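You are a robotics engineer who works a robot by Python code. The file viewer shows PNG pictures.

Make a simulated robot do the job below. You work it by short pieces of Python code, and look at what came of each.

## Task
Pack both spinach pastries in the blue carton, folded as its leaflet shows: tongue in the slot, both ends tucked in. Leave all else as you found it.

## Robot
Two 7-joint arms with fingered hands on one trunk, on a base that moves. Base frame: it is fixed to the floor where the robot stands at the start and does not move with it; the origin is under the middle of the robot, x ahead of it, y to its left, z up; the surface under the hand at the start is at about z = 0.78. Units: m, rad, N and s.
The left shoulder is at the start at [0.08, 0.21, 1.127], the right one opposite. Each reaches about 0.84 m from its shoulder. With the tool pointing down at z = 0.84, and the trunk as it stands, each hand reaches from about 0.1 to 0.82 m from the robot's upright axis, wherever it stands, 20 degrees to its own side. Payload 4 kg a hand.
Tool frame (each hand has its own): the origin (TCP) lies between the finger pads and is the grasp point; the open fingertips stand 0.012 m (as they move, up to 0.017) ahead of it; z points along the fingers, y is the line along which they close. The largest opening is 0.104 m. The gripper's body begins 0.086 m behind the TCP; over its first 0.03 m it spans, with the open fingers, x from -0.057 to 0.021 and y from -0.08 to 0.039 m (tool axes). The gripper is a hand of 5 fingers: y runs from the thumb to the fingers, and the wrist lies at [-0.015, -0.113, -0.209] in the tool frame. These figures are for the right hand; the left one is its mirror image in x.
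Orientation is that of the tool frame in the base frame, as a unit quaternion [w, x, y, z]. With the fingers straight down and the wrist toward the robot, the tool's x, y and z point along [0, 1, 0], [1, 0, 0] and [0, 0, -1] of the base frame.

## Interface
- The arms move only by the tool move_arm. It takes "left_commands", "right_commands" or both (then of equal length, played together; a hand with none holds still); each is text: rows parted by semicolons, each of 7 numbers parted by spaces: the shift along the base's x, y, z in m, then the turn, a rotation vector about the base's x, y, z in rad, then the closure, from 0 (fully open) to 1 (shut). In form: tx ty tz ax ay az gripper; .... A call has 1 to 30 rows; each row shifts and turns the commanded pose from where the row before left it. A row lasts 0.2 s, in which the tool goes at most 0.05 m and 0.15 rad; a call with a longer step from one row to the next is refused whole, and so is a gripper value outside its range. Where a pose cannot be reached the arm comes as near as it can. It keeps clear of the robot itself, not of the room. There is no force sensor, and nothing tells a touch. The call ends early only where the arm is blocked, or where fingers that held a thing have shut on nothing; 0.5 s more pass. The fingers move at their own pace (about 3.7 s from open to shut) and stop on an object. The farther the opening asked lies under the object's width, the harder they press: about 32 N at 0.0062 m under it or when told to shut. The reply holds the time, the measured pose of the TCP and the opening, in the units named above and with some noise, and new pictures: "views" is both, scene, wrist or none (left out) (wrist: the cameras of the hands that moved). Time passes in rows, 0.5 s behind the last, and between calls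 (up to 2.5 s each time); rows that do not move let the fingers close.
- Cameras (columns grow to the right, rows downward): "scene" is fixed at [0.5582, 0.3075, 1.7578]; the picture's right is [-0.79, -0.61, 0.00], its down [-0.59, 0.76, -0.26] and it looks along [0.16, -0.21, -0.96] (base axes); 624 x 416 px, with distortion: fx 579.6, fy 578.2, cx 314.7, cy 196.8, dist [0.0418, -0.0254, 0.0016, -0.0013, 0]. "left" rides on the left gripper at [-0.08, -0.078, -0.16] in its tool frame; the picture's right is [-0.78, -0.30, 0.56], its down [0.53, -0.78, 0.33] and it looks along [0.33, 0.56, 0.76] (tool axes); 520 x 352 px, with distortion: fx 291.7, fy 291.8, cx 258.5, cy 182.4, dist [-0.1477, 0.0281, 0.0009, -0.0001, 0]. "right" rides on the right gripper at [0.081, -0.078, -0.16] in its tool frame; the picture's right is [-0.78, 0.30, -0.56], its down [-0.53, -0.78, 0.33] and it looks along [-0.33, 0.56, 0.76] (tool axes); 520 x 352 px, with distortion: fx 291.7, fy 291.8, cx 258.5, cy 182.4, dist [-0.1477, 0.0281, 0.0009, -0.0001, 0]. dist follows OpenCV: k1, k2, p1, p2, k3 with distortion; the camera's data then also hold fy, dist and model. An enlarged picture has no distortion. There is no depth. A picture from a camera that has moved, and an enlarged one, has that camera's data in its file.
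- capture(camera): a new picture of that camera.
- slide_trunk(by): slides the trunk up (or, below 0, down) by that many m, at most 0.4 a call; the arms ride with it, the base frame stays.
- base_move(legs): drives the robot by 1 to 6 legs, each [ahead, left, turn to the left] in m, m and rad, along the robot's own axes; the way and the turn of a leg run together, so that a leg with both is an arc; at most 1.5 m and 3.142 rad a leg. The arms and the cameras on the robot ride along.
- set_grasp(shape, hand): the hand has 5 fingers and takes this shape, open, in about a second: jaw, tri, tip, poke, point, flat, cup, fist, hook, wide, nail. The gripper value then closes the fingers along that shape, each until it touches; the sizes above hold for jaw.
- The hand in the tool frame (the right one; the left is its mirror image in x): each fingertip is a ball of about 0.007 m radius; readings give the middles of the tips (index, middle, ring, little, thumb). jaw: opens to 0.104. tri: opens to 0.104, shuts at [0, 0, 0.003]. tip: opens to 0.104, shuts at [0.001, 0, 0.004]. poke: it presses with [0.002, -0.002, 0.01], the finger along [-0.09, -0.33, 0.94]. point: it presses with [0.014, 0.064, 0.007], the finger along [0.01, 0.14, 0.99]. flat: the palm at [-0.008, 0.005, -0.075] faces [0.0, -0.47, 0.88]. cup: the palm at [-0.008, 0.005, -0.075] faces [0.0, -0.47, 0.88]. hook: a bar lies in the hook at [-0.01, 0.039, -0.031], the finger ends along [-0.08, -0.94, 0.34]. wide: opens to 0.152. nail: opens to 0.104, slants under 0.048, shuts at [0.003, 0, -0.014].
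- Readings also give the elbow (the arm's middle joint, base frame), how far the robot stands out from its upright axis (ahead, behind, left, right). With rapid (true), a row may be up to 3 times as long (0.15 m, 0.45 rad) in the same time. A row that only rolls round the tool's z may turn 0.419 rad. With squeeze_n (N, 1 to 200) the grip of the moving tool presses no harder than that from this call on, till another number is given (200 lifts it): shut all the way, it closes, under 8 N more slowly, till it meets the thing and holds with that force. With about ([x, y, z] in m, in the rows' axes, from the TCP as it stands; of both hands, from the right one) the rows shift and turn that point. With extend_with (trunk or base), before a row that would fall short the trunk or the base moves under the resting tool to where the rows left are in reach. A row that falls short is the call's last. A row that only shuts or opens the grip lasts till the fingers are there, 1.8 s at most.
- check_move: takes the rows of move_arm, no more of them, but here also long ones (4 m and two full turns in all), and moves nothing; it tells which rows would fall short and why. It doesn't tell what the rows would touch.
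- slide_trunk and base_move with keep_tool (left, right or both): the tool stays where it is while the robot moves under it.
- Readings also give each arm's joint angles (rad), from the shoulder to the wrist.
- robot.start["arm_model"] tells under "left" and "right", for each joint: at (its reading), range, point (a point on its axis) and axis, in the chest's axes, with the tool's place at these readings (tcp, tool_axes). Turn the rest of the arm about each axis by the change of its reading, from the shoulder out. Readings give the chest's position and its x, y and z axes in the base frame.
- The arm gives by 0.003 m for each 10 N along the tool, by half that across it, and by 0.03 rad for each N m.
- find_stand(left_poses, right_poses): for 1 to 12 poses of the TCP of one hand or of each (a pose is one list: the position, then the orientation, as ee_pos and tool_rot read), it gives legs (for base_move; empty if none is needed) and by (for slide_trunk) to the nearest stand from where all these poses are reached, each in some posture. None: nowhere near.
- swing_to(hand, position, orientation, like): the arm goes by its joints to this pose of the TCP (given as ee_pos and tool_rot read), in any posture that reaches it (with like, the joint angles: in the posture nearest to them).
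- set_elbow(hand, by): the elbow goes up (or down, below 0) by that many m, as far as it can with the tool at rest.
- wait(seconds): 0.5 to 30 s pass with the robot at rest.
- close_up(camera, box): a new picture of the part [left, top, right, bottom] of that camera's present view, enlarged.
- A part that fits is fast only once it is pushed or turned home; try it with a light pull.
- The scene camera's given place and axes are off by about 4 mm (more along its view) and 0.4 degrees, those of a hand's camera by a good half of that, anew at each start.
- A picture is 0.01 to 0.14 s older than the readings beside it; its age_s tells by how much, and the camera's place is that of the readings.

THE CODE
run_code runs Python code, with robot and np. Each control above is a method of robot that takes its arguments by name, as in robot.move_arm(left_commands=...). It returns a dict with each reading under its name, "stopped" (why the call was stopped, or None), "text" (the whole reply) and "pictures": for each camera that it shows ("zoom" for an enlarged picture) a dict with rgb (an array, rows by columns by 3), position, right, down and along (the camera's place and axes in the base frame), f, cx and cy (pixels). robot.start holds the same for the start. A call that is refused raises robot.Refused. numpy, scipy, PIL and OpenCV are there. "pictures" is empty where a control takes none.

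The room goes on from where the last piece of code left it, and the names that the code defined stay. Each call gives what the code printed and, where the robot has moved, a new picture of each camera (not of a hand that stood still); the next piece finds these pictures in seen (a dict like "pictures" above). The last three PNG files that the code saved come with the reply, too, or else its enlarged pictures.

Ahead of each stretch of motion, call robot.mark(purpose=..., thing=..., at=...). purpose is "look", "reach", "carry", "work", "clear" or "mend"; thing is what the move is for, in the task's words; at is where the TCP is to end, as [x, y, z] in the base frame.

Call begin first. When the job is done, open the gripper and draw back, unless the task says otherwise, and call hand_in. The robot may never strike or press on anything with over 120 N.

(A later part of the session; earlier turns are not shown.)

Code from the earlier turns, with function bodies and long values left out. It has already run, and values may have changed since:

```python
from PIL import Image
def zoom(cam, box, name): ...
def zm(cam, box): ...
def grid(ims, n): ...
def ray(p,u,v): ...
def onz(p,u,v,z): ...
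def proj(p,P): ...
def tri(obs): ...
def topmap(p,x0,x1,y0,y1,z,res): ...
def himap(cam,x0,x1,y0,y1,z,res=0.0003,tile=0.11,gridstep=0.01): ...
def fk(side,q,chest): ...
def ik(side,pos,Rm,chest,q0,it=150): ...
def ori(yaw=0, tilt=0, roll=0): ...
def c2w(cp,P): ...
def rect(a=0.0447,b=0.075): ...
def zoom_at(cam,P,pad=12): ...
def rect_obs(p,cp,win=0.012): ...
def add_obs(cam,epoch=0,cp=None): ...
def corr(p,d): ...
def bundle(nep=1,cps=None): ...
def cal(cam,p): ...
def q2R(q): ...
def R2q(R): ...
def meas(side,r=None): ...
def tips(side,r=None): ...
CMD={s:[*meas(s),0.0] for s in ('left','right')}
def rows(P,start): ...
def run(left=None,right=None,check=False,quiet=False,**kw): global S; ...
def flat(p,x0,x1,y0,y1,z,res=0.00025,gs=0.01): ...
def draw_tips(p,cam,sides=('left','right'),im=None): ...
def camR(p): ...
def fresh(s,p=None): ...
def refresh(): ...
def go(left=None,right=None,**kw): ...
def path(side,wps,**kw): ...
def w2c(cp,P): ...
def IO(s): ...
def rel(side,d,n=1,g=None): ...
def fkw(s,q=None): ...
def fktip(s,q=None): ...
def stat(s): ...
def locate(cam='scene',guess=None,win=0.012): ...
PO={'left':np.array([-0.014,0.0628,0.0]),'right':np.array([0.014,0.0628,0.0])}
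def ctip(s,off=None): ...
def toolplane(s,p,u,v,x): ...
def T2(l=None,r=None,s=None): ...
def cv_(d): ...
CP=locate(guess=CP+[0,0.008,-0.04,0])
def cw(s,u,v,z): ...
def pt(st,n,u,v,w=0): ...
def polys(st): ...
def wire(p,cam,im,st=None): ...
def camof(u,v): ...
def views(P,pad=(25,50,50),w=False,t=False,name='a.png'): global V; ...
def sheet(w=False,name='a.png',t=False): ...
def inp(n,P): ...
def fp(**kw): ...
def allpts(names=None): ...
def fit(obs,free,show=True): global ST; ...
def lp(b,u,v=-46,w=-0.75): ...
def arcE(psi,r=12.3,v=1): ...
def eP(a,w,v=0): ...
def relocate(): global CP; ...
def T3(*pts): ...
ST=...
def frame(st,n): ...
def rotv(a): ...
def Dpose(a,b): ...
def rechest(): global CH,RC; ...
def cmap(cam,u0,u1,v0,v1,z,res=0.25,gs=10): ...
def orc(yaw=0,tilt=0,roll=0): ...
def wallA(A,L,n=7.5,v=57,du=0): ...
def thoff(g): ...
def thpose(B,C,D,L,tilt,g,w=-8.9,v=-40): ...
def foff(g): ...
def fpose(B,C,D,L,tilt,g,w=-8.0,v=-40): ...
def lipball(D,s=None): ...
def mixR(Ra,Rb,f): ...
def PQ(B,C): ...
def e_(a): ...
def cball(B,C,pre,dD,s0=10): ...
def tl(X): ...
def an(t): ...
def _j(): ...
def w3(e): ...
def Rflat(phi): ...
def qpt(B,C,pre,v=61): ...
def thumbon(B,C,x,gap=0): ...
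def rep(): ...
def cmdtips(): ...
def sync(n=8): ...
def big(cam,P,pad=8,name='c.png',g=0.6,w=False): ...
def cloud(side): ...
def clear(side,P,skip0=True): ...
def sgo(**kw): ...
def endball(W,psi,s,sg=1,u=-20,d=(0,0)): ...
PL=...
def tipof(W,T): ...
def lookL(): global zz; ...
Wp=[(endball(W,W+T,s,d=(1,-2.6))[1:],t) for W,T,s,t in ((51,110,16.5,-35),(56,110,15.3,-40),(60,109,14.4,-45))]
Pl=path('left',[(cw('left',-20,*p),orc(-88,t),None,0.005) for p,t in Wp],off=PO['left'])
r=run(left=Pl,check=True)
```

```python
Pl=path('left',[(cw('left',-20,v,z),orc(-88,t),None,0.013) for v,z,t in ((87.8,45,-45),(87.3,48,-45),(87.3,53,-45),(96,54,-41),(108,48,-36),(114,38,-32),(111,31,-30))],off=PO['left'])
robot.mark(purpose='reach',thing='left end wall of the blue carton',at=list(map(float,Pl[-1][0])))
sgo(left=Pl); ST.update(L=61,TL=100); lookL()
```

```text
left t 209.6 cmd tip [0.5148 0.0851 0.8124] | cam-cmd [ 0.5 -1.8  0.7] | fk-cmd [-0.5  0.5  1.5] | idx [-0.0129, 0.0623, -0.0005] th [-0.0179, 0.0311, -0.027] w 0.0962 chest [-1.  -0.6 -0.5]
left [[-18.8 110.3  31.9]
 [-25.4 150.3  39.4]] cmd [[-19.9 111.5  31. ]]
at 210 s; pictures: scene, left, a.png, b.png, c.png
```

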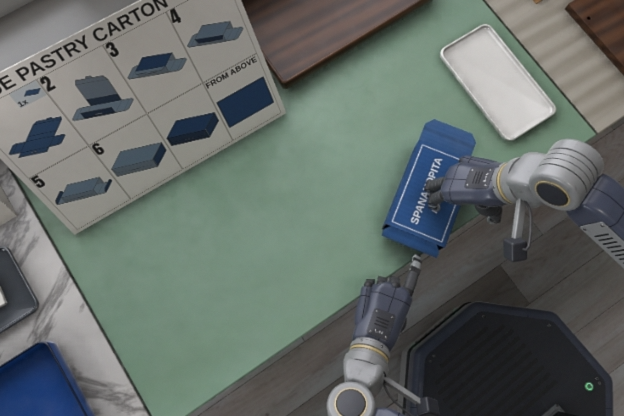

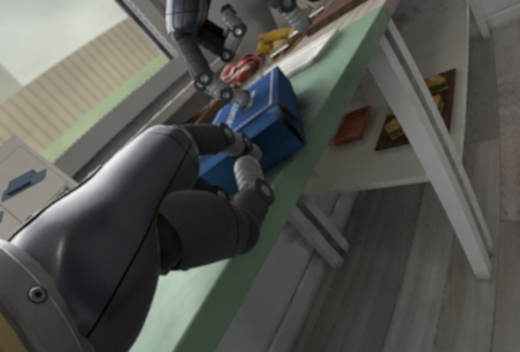

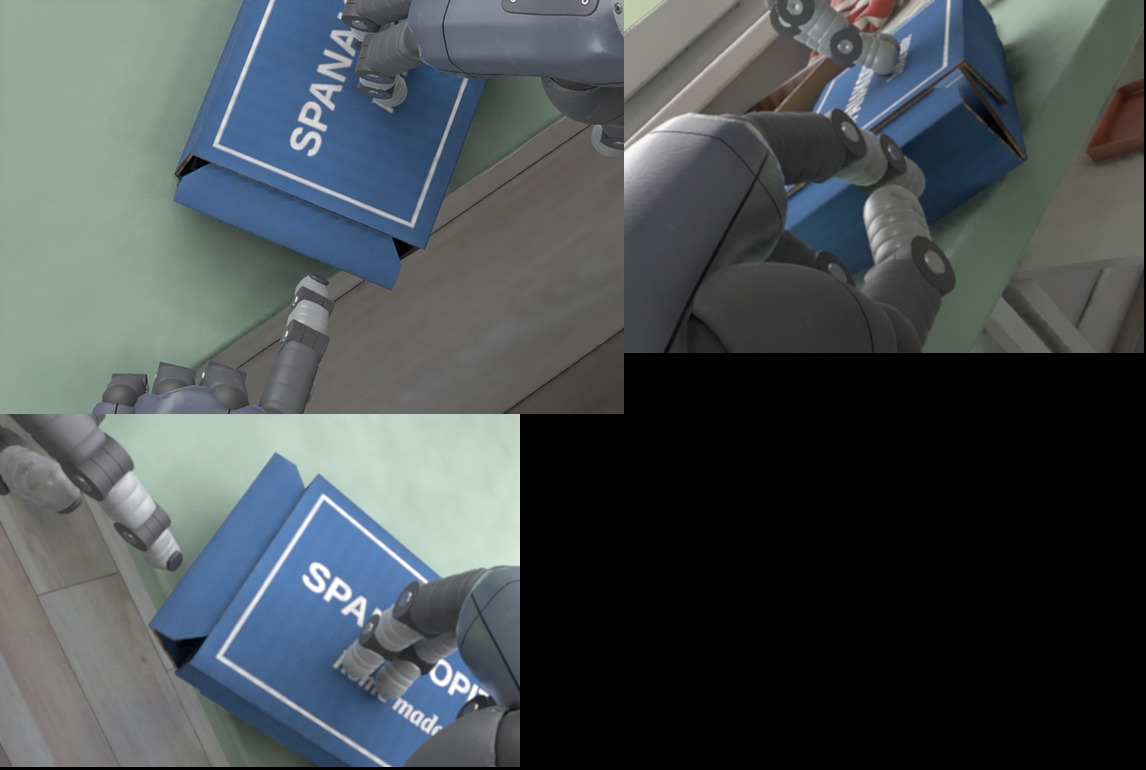

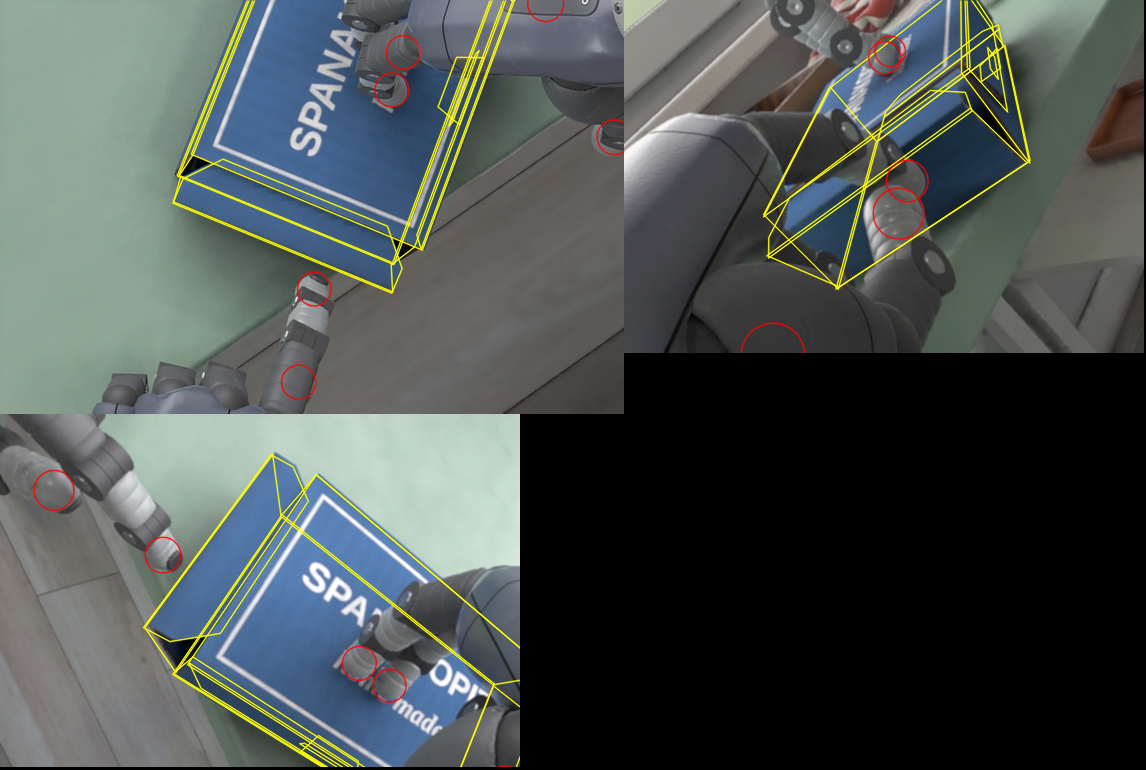

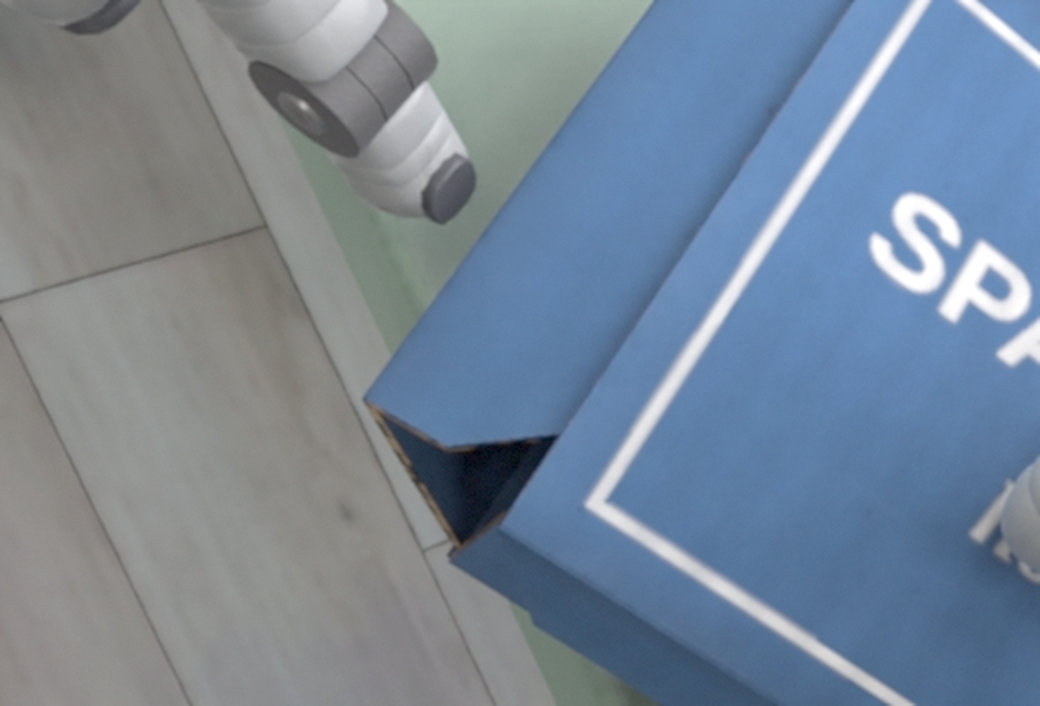

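```python
Pl=path('left',[(cw('left',-20,v,z),None,None,0.006) for v,z in ((105,31.5),(95,34.5),(85,35))],off=PO['left'])
robot.mark(purpose='work',thing='left end wall of the blue carton',at=list(map(float,Pl[-1][0])))
sgo(left=Pl); ST.update(L=92,TL=83); lookL()
```

```text
left t 211.3 cmd tip [0.5203 0.0622 0.8118] | cam-cmd [0.8 1.8 0.8] | fk-cmd [-0.8  3.1  3.1] | idx [-0.0134, 0.0579, 0.0022] th [-0.0179, 0.0311, -0.027] w 0.0962 chest [-0.3  0.2 -0.2]
left [[-18.1  90.1  31.5]
 [-24.1 127.7  43.4]] cmd [[-19.9  85.5  35. ]]
at 211 s; pictures: scene, left, a.png, b.png, c.png
```

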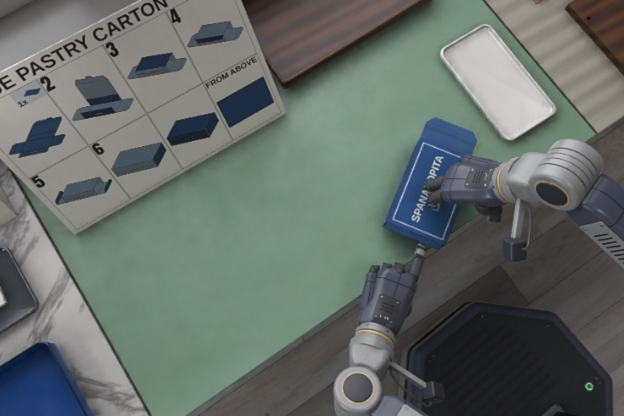

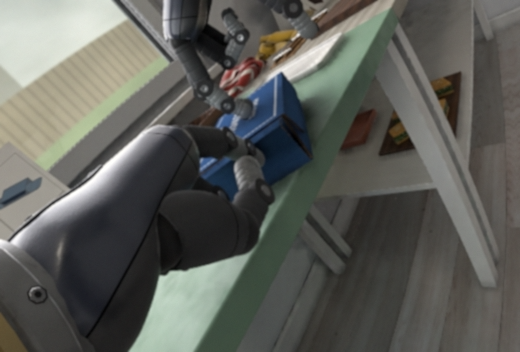

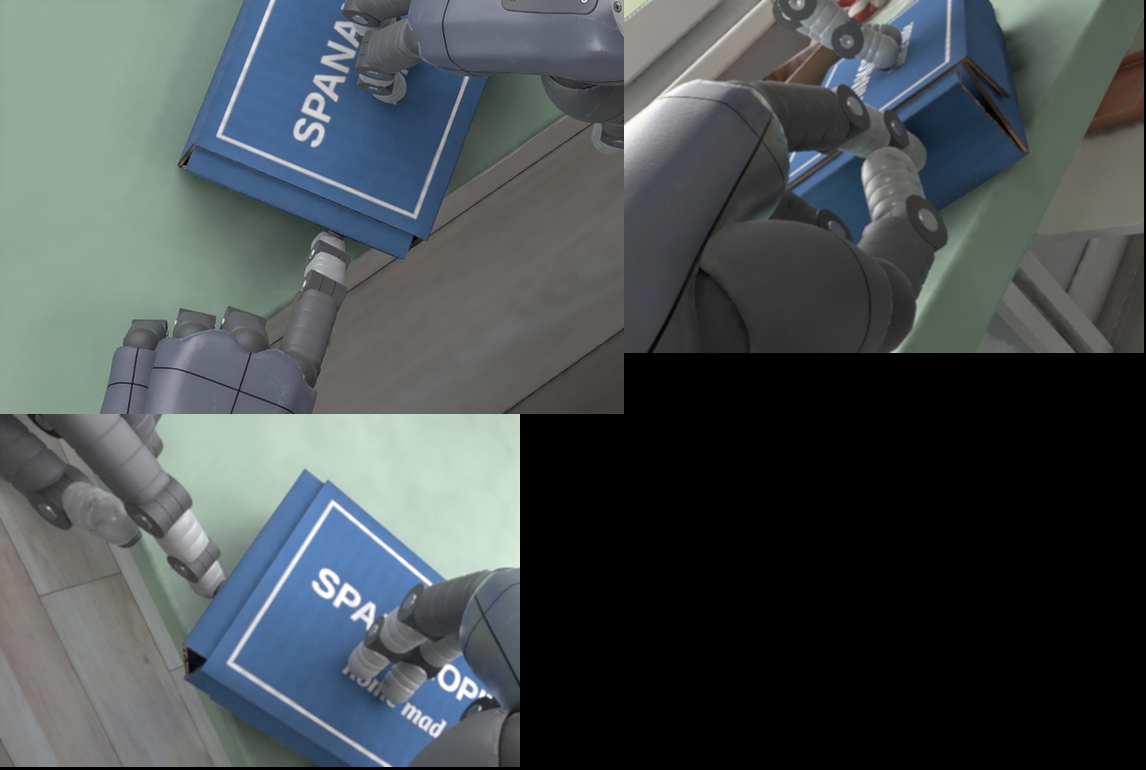

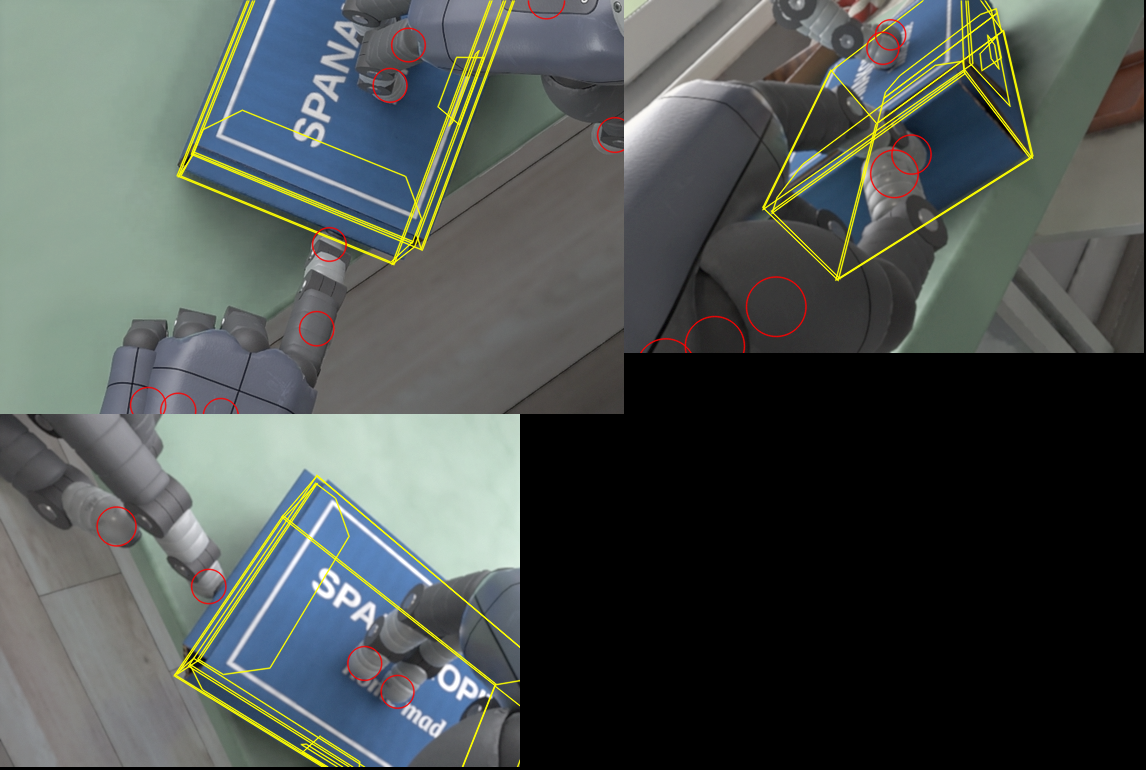

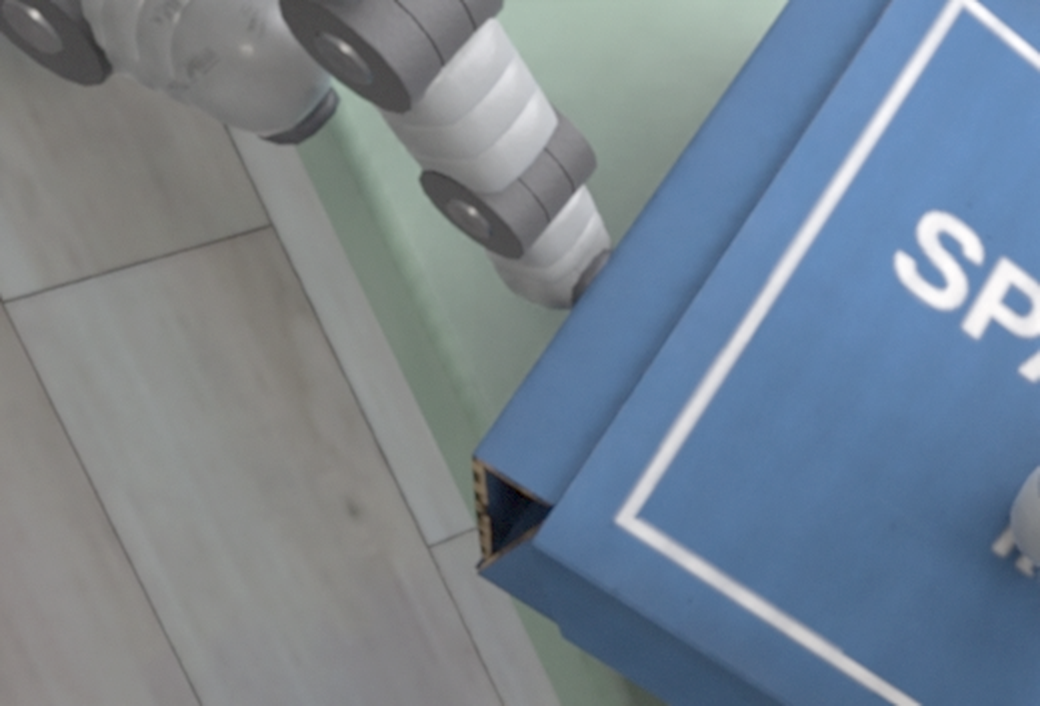

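```python
ST.update(L=76,TL=93)
fit([('L',48.5,122,-1.4,186,168),('base',50,80,-0.7,179,165),('C',198.3,80,-1.4,427,240),('L',-48.5,122,-1.4,404,260),('C',95.9,80,-1.4,192,143),
     ('C',198.3,80,-1.4,204,665),('base',-50,80,-1.4,185,678),('L',-48.5,122,-1.4,183,641),('L',48.5,122,-1.4,304,469),('C',95.9,80,-1.4,329,480),
     ('L',-48.5,122,-1.4,957,84),('C',198.3,80,-1.4,966,57),('base',-50,80,-1.4,1028,152)],['x','y','yaw','L','B','C'],show=False)
views(c2w(CP,np.array([[35,70,45],[58,95,45],[58,95,0],[35,70,0]])/1e3),pad=(10,15,8),name='a.png')
zz=big('left',c2w(CP,np.array([[-58,70,48],[-40,95,48],[-58,80,0]])/1e3),6)
```

```text
x=0.5634(0.00055)  y=-0.02276(0.00038)  yaw=14.74(0.29)  L=76.3(0.6)  B=91.13(0.52)  C=90.28(0.72) | res mm [0.6 0.2 0.9 0.2 1.1 0.9 0.6 0.5 0.3 0.7 0.9 0.5 0.4] cam [ 1.3  0.2 -0.2 -0.5  1.3  0.8 -0.8  1.5 -1.4  0.6 -0.3 -0.3]
at 211 s; pictures: a.png, c.png
```

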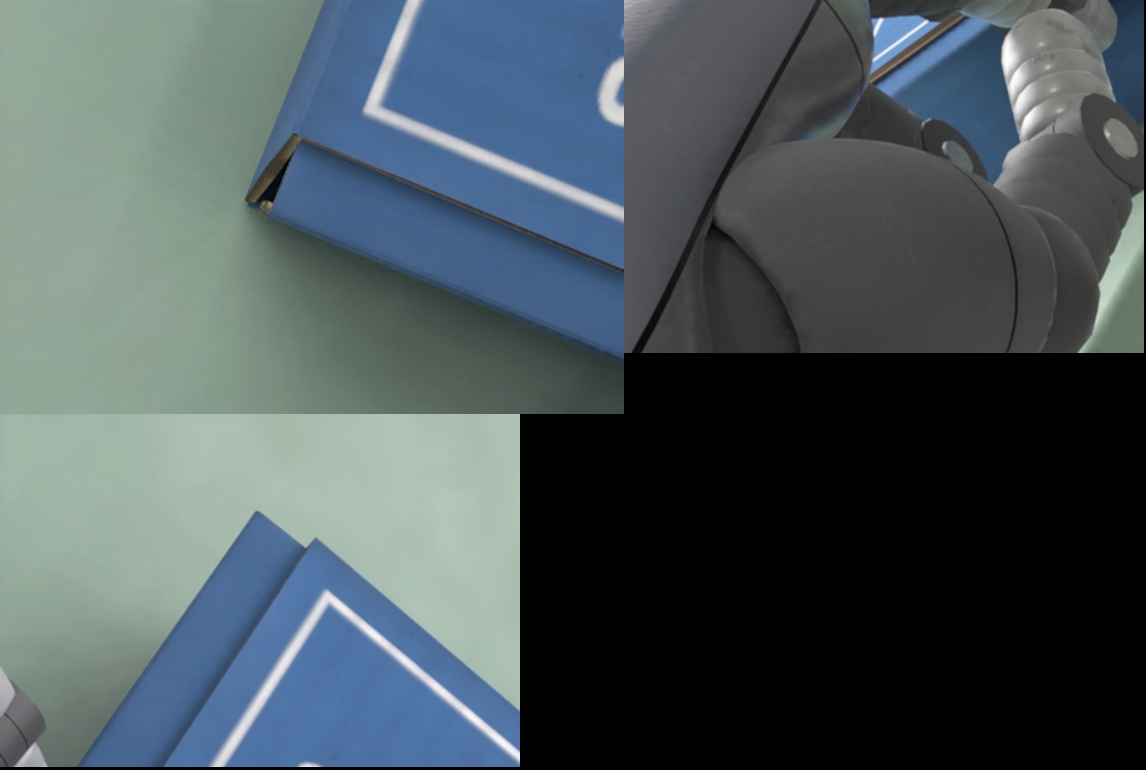

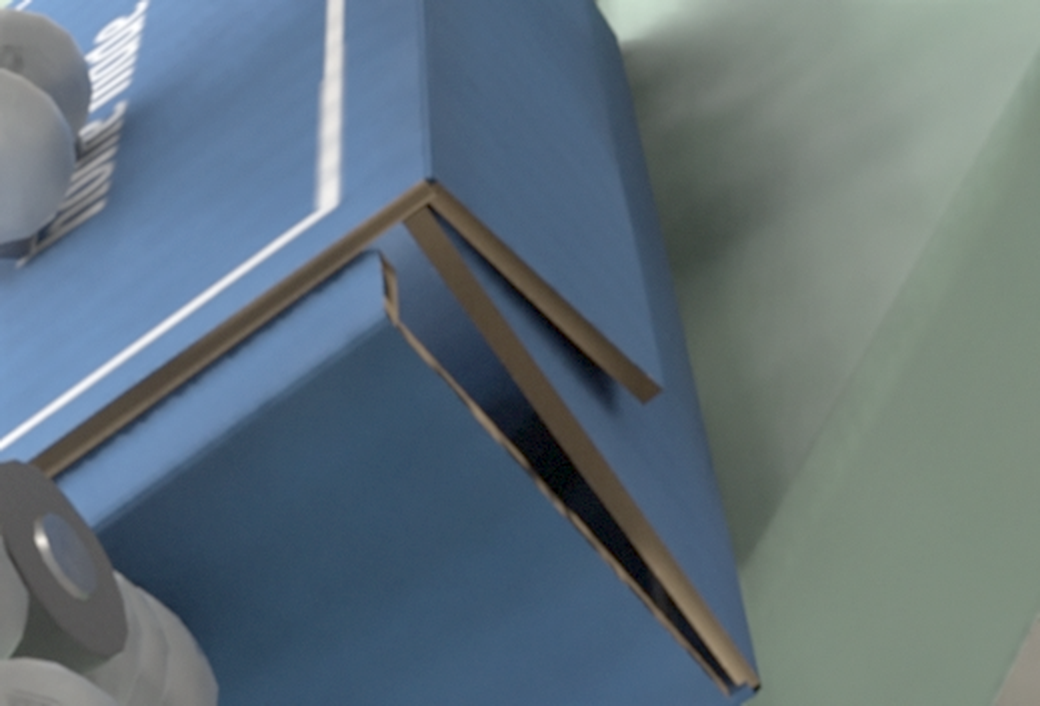

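```python
Pr=rel('right',cv_([0.002,0,-0.002]),n=1)
p0=ctip('left')
Pl=path('left',[(p0,None,None),(p0,None,None),(cw('left',-20,87,37.5),None,None,0.003),(cw('left',-20,84,37.5),None,None,0.003)],off=PO['left'])
robot.mark(purpose='work',thing='left end wall of the blue carton',at=list(map(float,Pl[-1][0])))
sgo(left=Pl,right=Pr); ST.update(L=91,TL=83); lookL()
```

```text
left t 212.8 cmd tip [0.5226 0.0562 0.8171] | cam-cmd [ 0.9  2.6 -1.7] | fk-cmd [-0.4  3.9 -0.8] | idx [-0.0134, 0.0601, 0.0003] th [-0.0179, 0.0311, -0.027] w 0.0962 chest [-1.1  0.5 -0.9]
right t 212.8 cmd tip [ 0.5399 -0.0019  0.8273] | cam-cmd [ 1.9 -0.2  6.4] | fk-cmd [ 2.7 -0.4  7.9] | idx [0.0078, 0.0446, 0.004] th [0.0003, -0.0455, 0.0029] w 0.0727 chest [-1.1  0.5 -0.9]
left [[-17.9  89.   34.2]
 [-24.1 127.4  43.8]] cmd [[-19.9  84.5  37.5]]
at 213 s; pictures: scene, right, left, a.png, b.png, c.png
```

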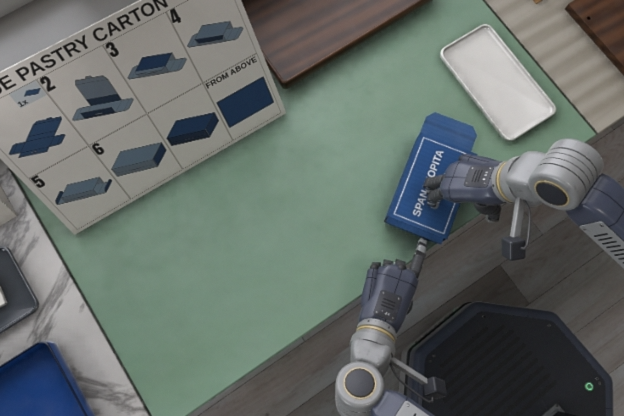

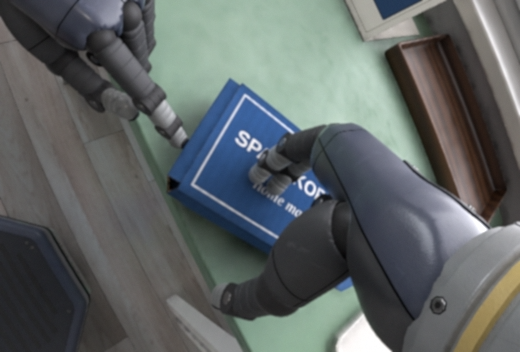

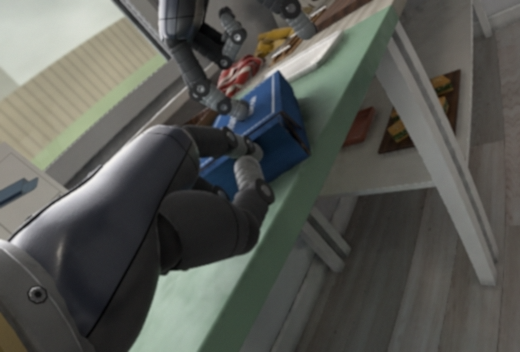

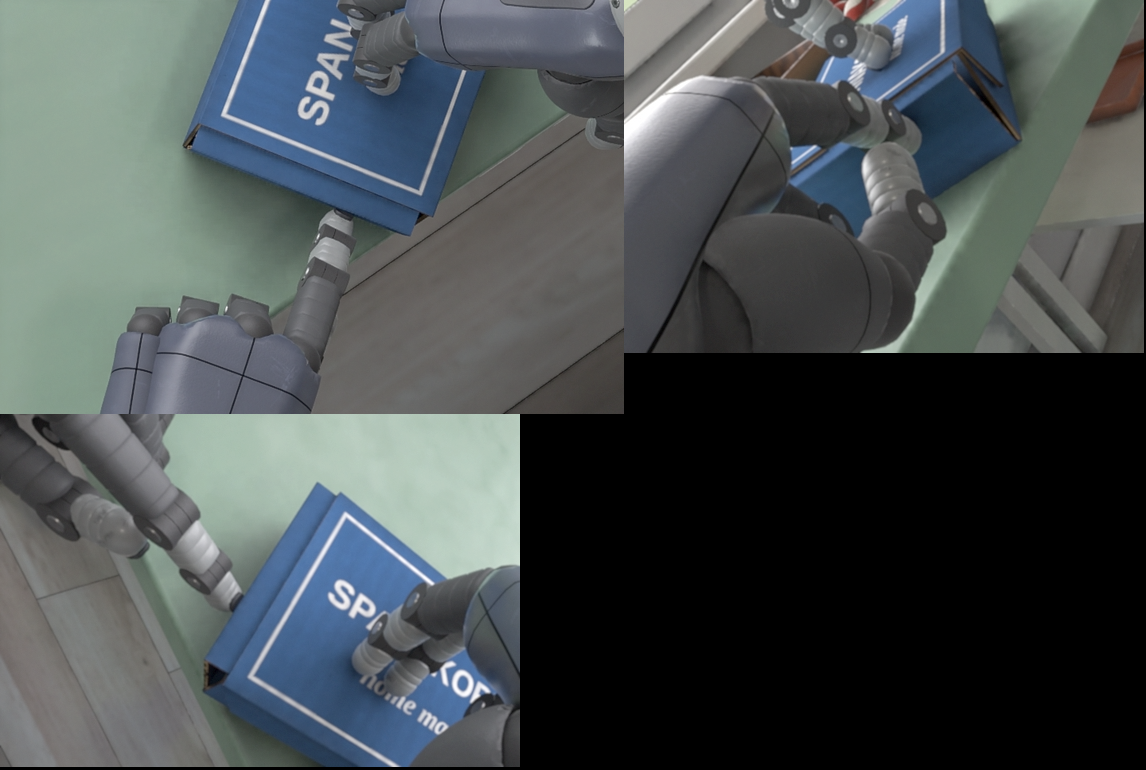

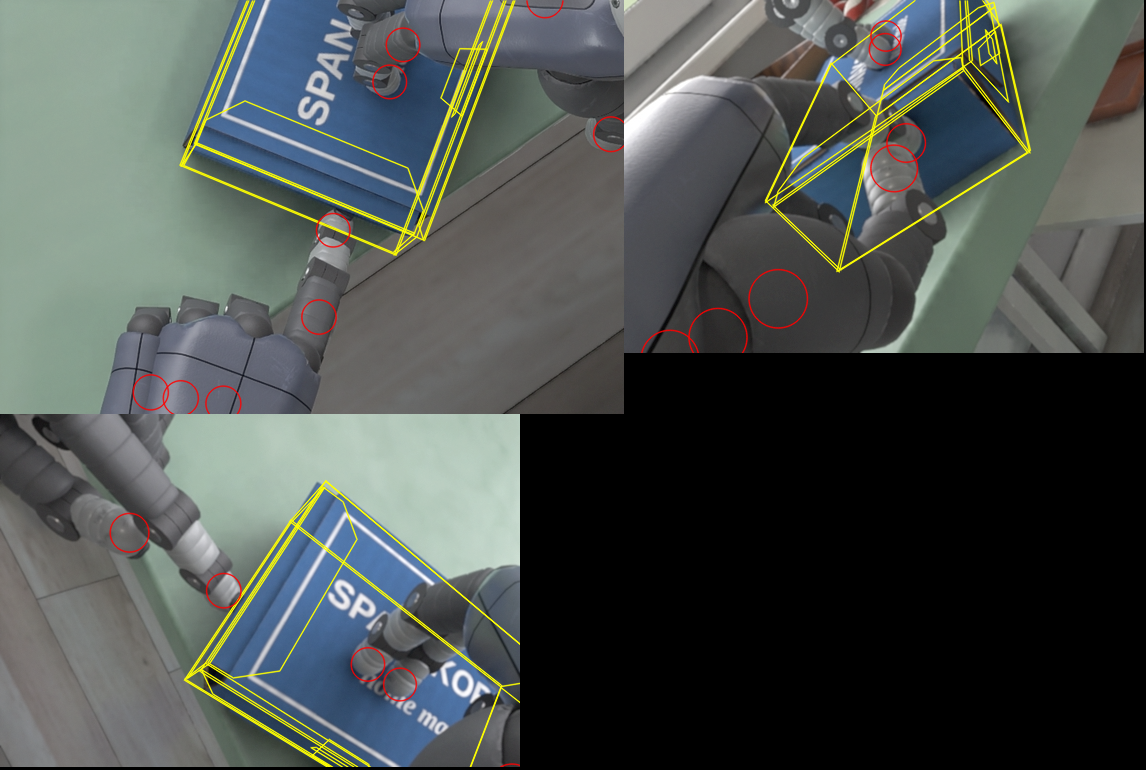

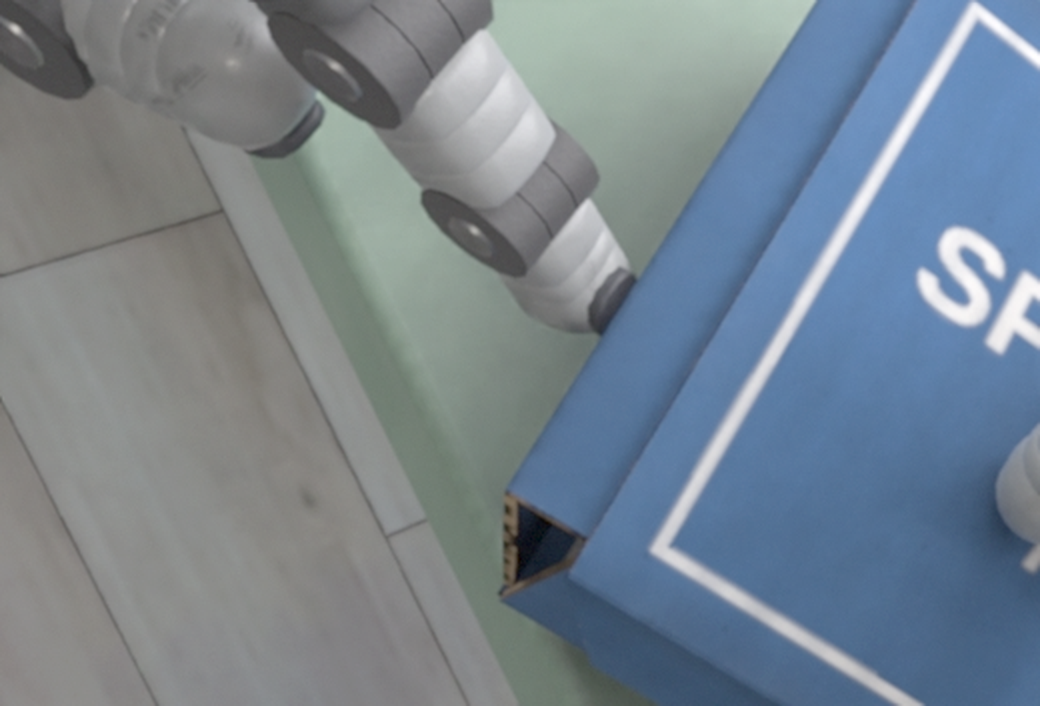

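```python
ST.update(L=76,TL=93)
fit([('L',48.5,122,-1.4,189,148),('base',50,80,-0.7,184,145),('C',198.3,80,-1.4,429,216),('L',-48.5,122,-1.4,410,235),('C',95.9,80,-1.4,193,122),
     ('C',198.3,80,-1.4,225,680),('base',-50,80,-1.4,203,690),('L',-48.5,122,-1.4,204,658),('L',48.5,122,-1.4,317,482),('C',95.9,80,-1.4,342,491),
     ('L',-48.5,122,-1.4,952,69),('C',198.3,80,-1.4,959,47),('base',-50,80,-1.4,1021,140)],['x','y','yaw','L','B','C'],show=False)
views(c2w(CP,np.array([[35,70,45],[58,95,45],[58,95,0],[35,70,0]])/1e3),pad=(10,15,8),name='a.png')
views(c2w(CP,np.array([[-35,70,45],[-58,95,45],[-58,95,0],[-35,70,0]])/1e3),pad=(10,8,8),name='b.png')
```

```text
x=0.5685(0.00055)  y=-0.03098(0.00038)  yaw=15.55(0.29)  L=76.98(0.61)  B=90.16(0.52)  C=91.33(0.72) | res mm [0.1 0.6 0.7 0.6 1.5 0.3 0.2 0.4 0.4 0.7 1.1 0.4 0.5] cam [ 1.8  1.2  0.9 -1.3  1.7  0.1  0.8 -0.1 -0.6  1.4  1.2 -0.4]
at 213 s; pictures: a.png, b.png
```

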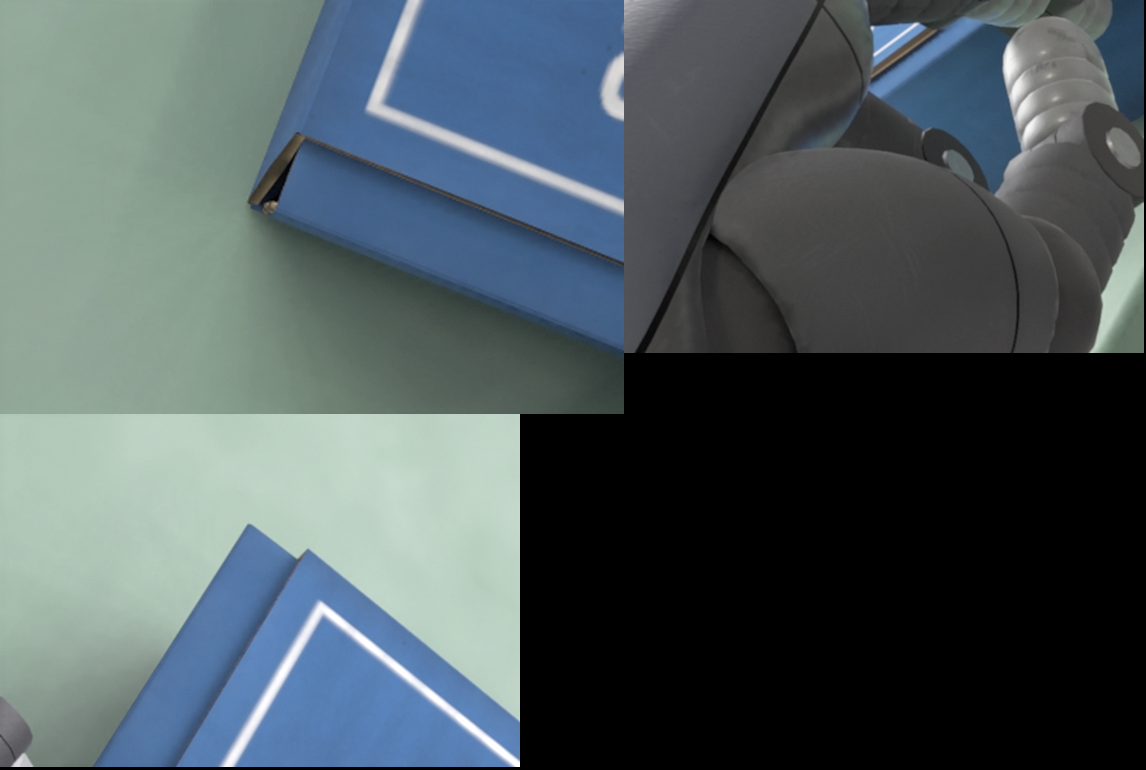

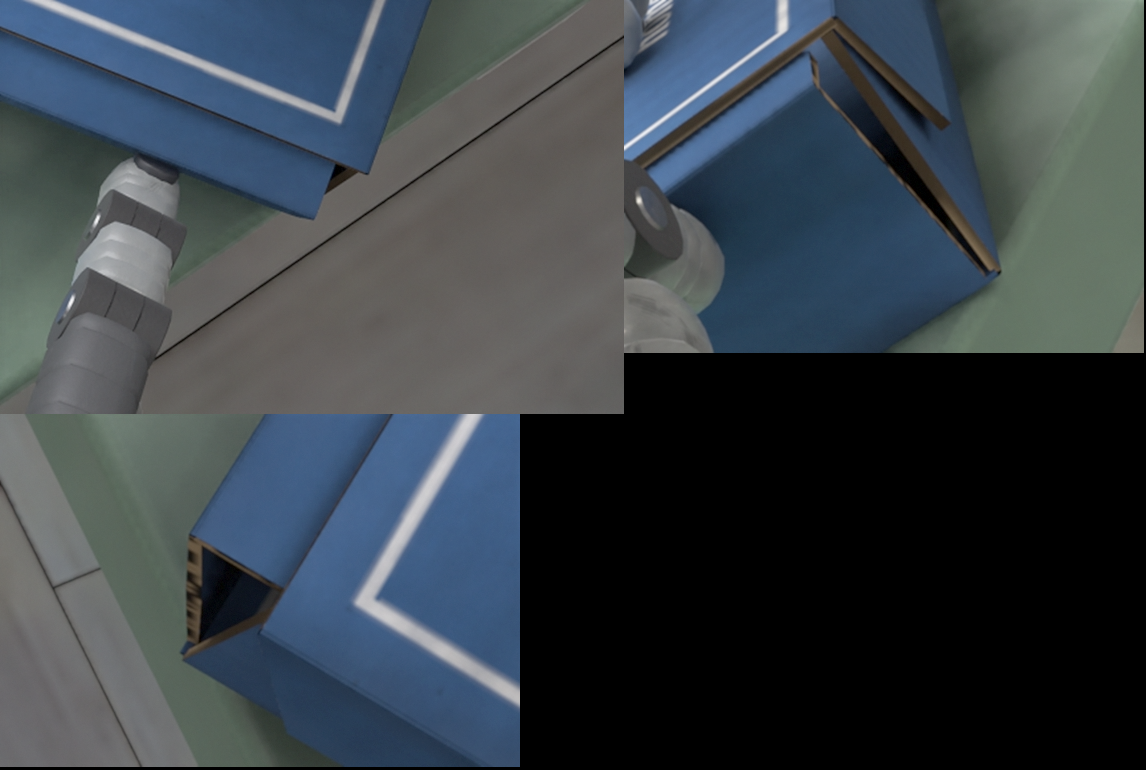

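```python
Pl=rel('left',cv_([0.002,0.0055,-0.001]),n=1)
p1=CMD['right'][0]
Pr=path('right',[(p1,None,None),(p1,None,None),(p1+cv_([0.002,0,0]),None,None)])
robot.mark(purpose='work',thing='left end of the blue carton',at=list(map(float,Pr[-1][0])))
sgo(left=Pl,right=Pr)
def corners():
    views(c2w(CP,np.array([[35,70,45],[58,95,45],[58,95,0],[35,70,0]])/1e3),pad=(10,15,8),name='a.png')
    im=Image.open('a.png').crop((220,90,400,240)).resize((900,750),Image.LANCZOS); im.save('a.png')
    views(c2w(CP,np.array([[-35,70,45],[-58,95,45],[-58,95,0],[-35,70,0]])/1e3),pad=(10,8,8),name='b.png')
corners()
```

```text
left t 214.0 cmd tip [0.5228 0.0563 0.8228] | cam-cmd [-0.7 -0.7 -0. ] | fk-cmd [-0.8  1.1  0.4] | idx [-0.0153, 0.0681, -0.0028] th [-0.0179, 0.0311, -0.027] w 0.0 chest [-1.  -0.4  0. ]
right t 214.0 cmd tip [ 0.5402 -0.0003  0.827 ] | cam-cmd [ 2.4 -1.6  6. ] | fk-cmd [ 3.5 -0.9  7.6] | idx [0.0092, 0.0435, 0.0046] th [0.0003, -0.0455, 0.0029] w 0.0723 chest [-1.  -0.4  0. ]
at 214 s; pictures: scene, left, a.png, b.png
```

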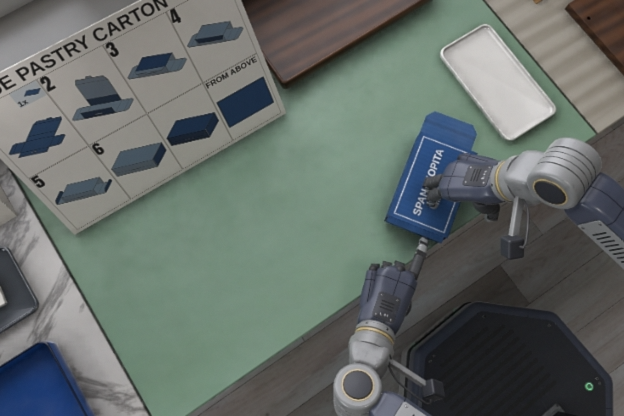

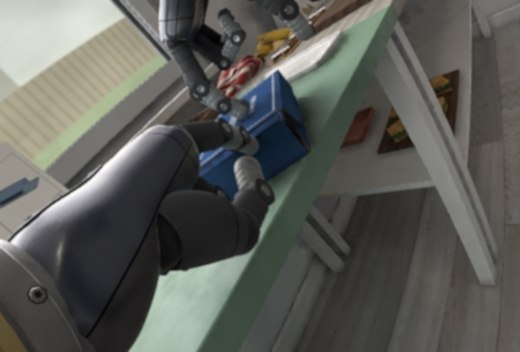

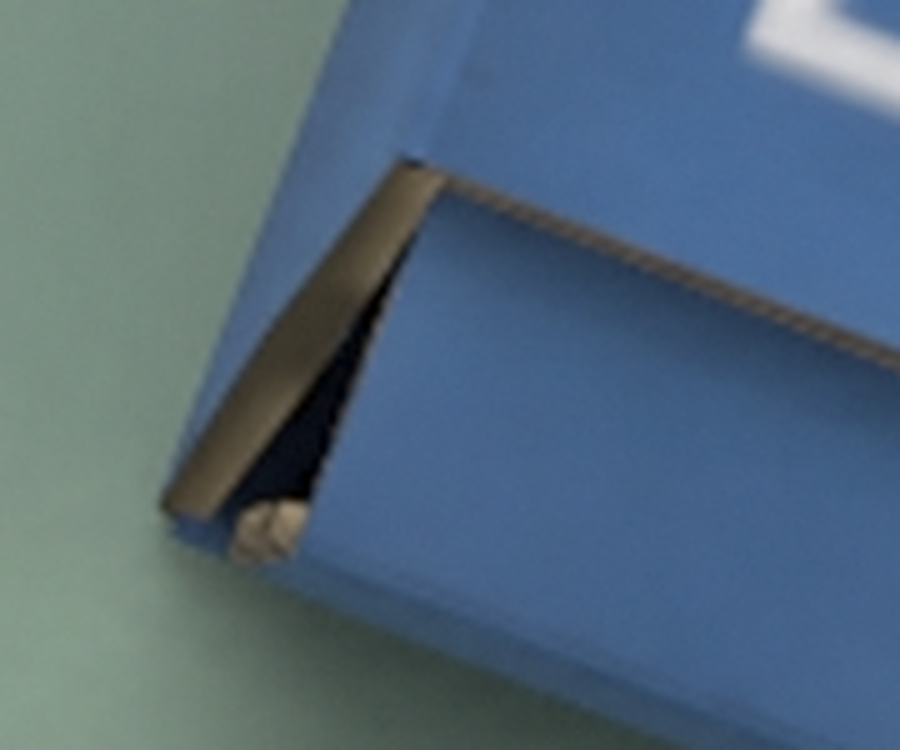

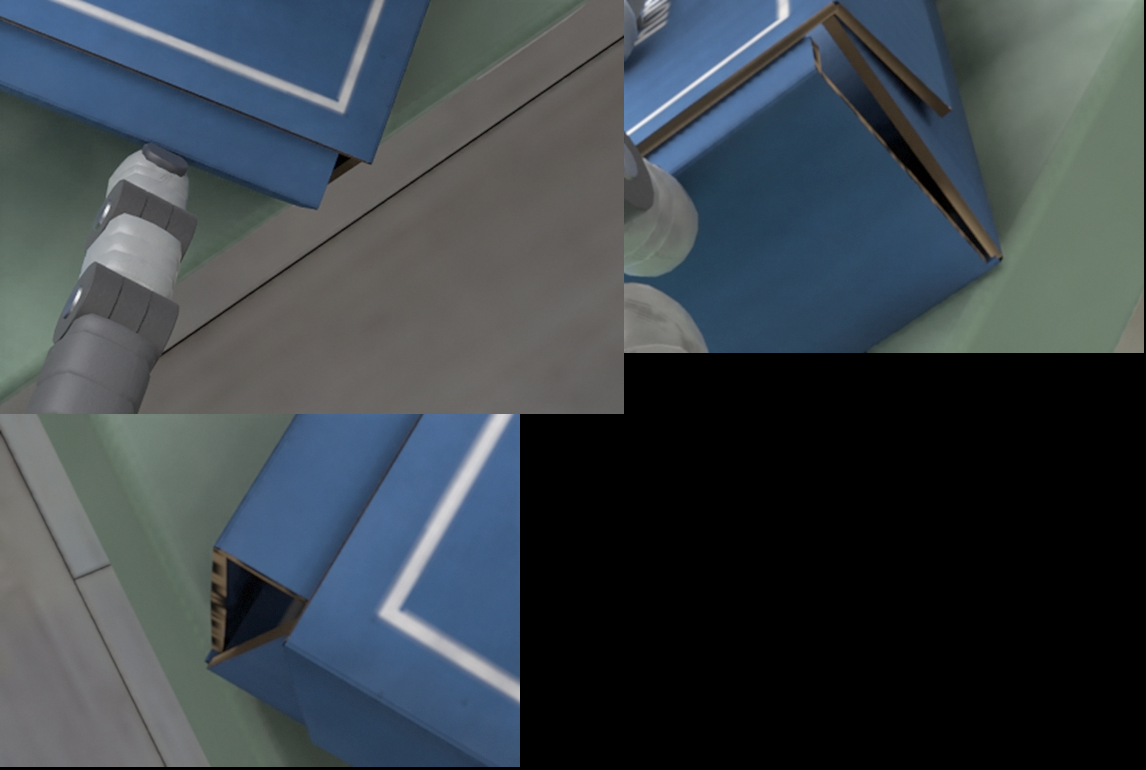

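```python
Pr=rel('right',cv_([0.0025,0,0]),n=1)
robot.mark(purpose='work',thing='left end of the blue carton',at=list(map(float,Pr[-1][0])))
sgo(right=Pr); stat('left')
corners()
```

```text
right t 214.7 cmd tip [0.5431 0.0003 0.8273] | cam-cmd [ 0.9 -1.2  6.5] | fk-cmd [ 1.9 -0.7  7.7] | idx [0.009, 0.0438, 0.0042] th [0.0003, -0.0455, 0.0029] w 0.072 chest [-1.4 -0.3  0. ]
left t 214.7 cmd tip [0.5241 0.0565 0.8229] | cam-cmd [-1.3 -0.7  1.4] | fk-cmd [-0.8  0.9  1.2] | idx [-0.014, 0.0683, -0.0028] th [-0.0179, 0.0311, -0.027] w 0.0 chest [-1.4 -0.3  0. ]
at 215 s; pictures: scene, a.png, b.png
```

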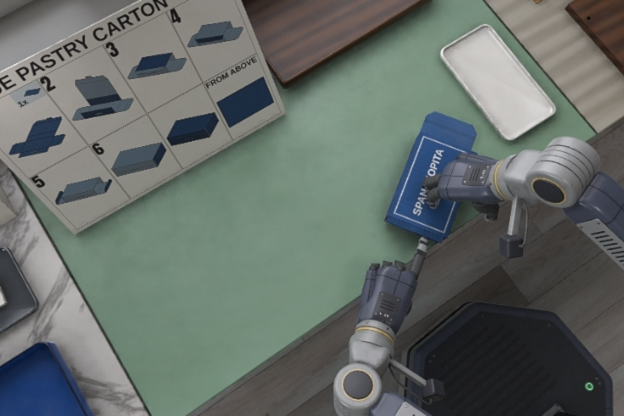

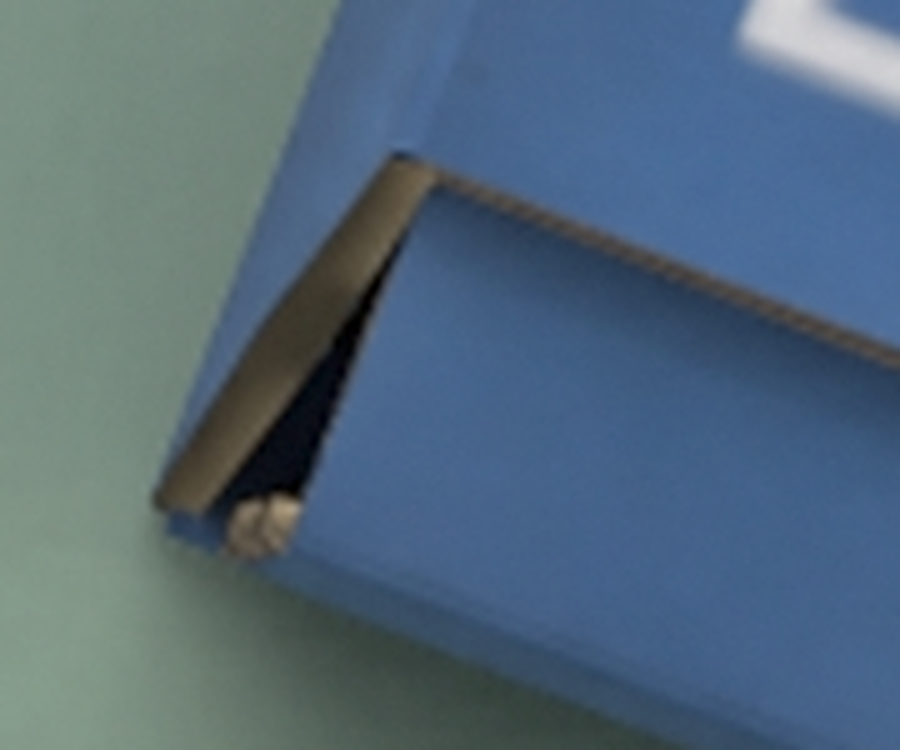

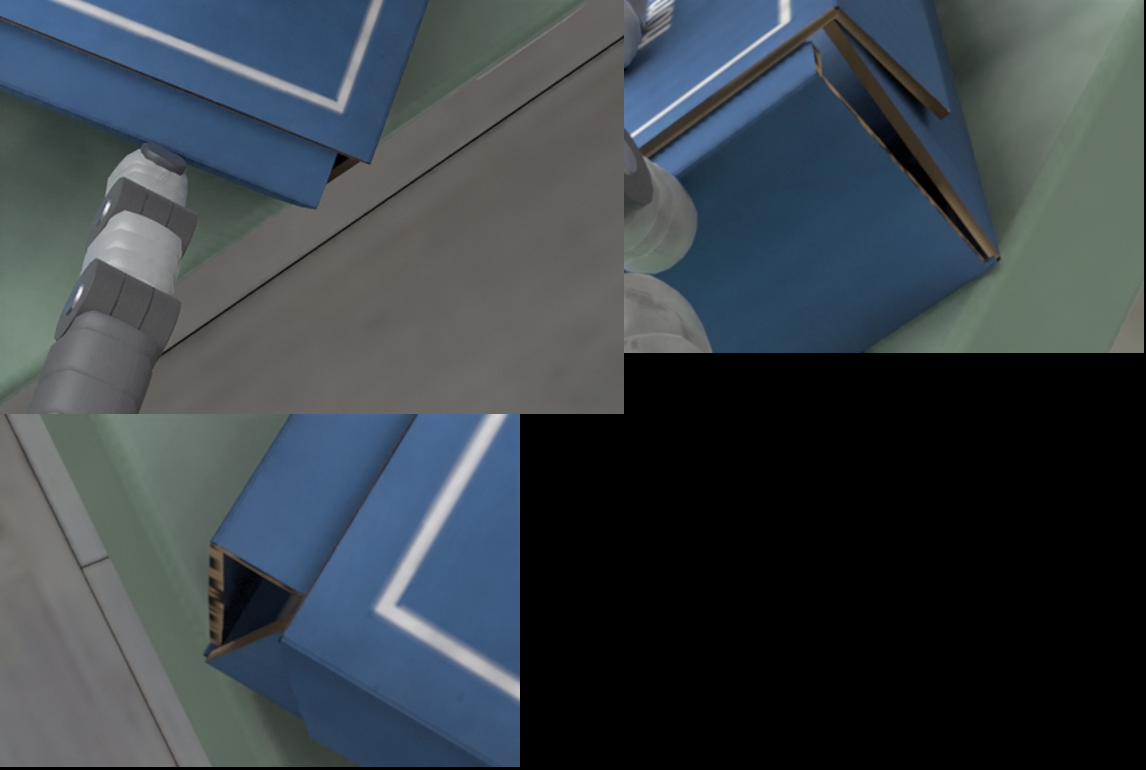

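```python
Pr=rel('right',cv_([0.0005,0.002,-0.003]),n=1)
p1=CMD['left'][0]
Pl=path('left',[(p1,None,None),(p1,None,None),(p1+cv_([0,-0.008,0]),None,None,0.003)])
robot.mark(purpose='work',thing='left end wall of the blue carton',at=list(map(float,Pl[-1][0])))
sgo(left=Pl,right=Pr)
corners(); views(PL,pad=(20,20,20),name='c.png')
```

```text
left t 216.2 cmd tip [0.5255 0.0538 0.8155] | cam-cmd [-0.   0.7  2. ] | fk-cmd [0.3 2.  3.2] | idx [-0.0132, 0.0603, 0.0011] th [-0.0179, 0.0311, -0.027] w 0.096 chest [-2.8 -1.   0.9]
right t 216.2 cmd tip [0.5441 0.0032 0.824 ] | cam-cmd [ 2.9 -1.1 10.2] | fk-cmd [ 2.9 -0.4 10.4] | idx [0.0096, 0.0451, 0.0042] th [0.0003, -0.0455, 0.0029] w 0.0729 chest [-2.8 -1.   0.9]
at 216 s; pictures: scene, left, a.png, b.png, c.png
```

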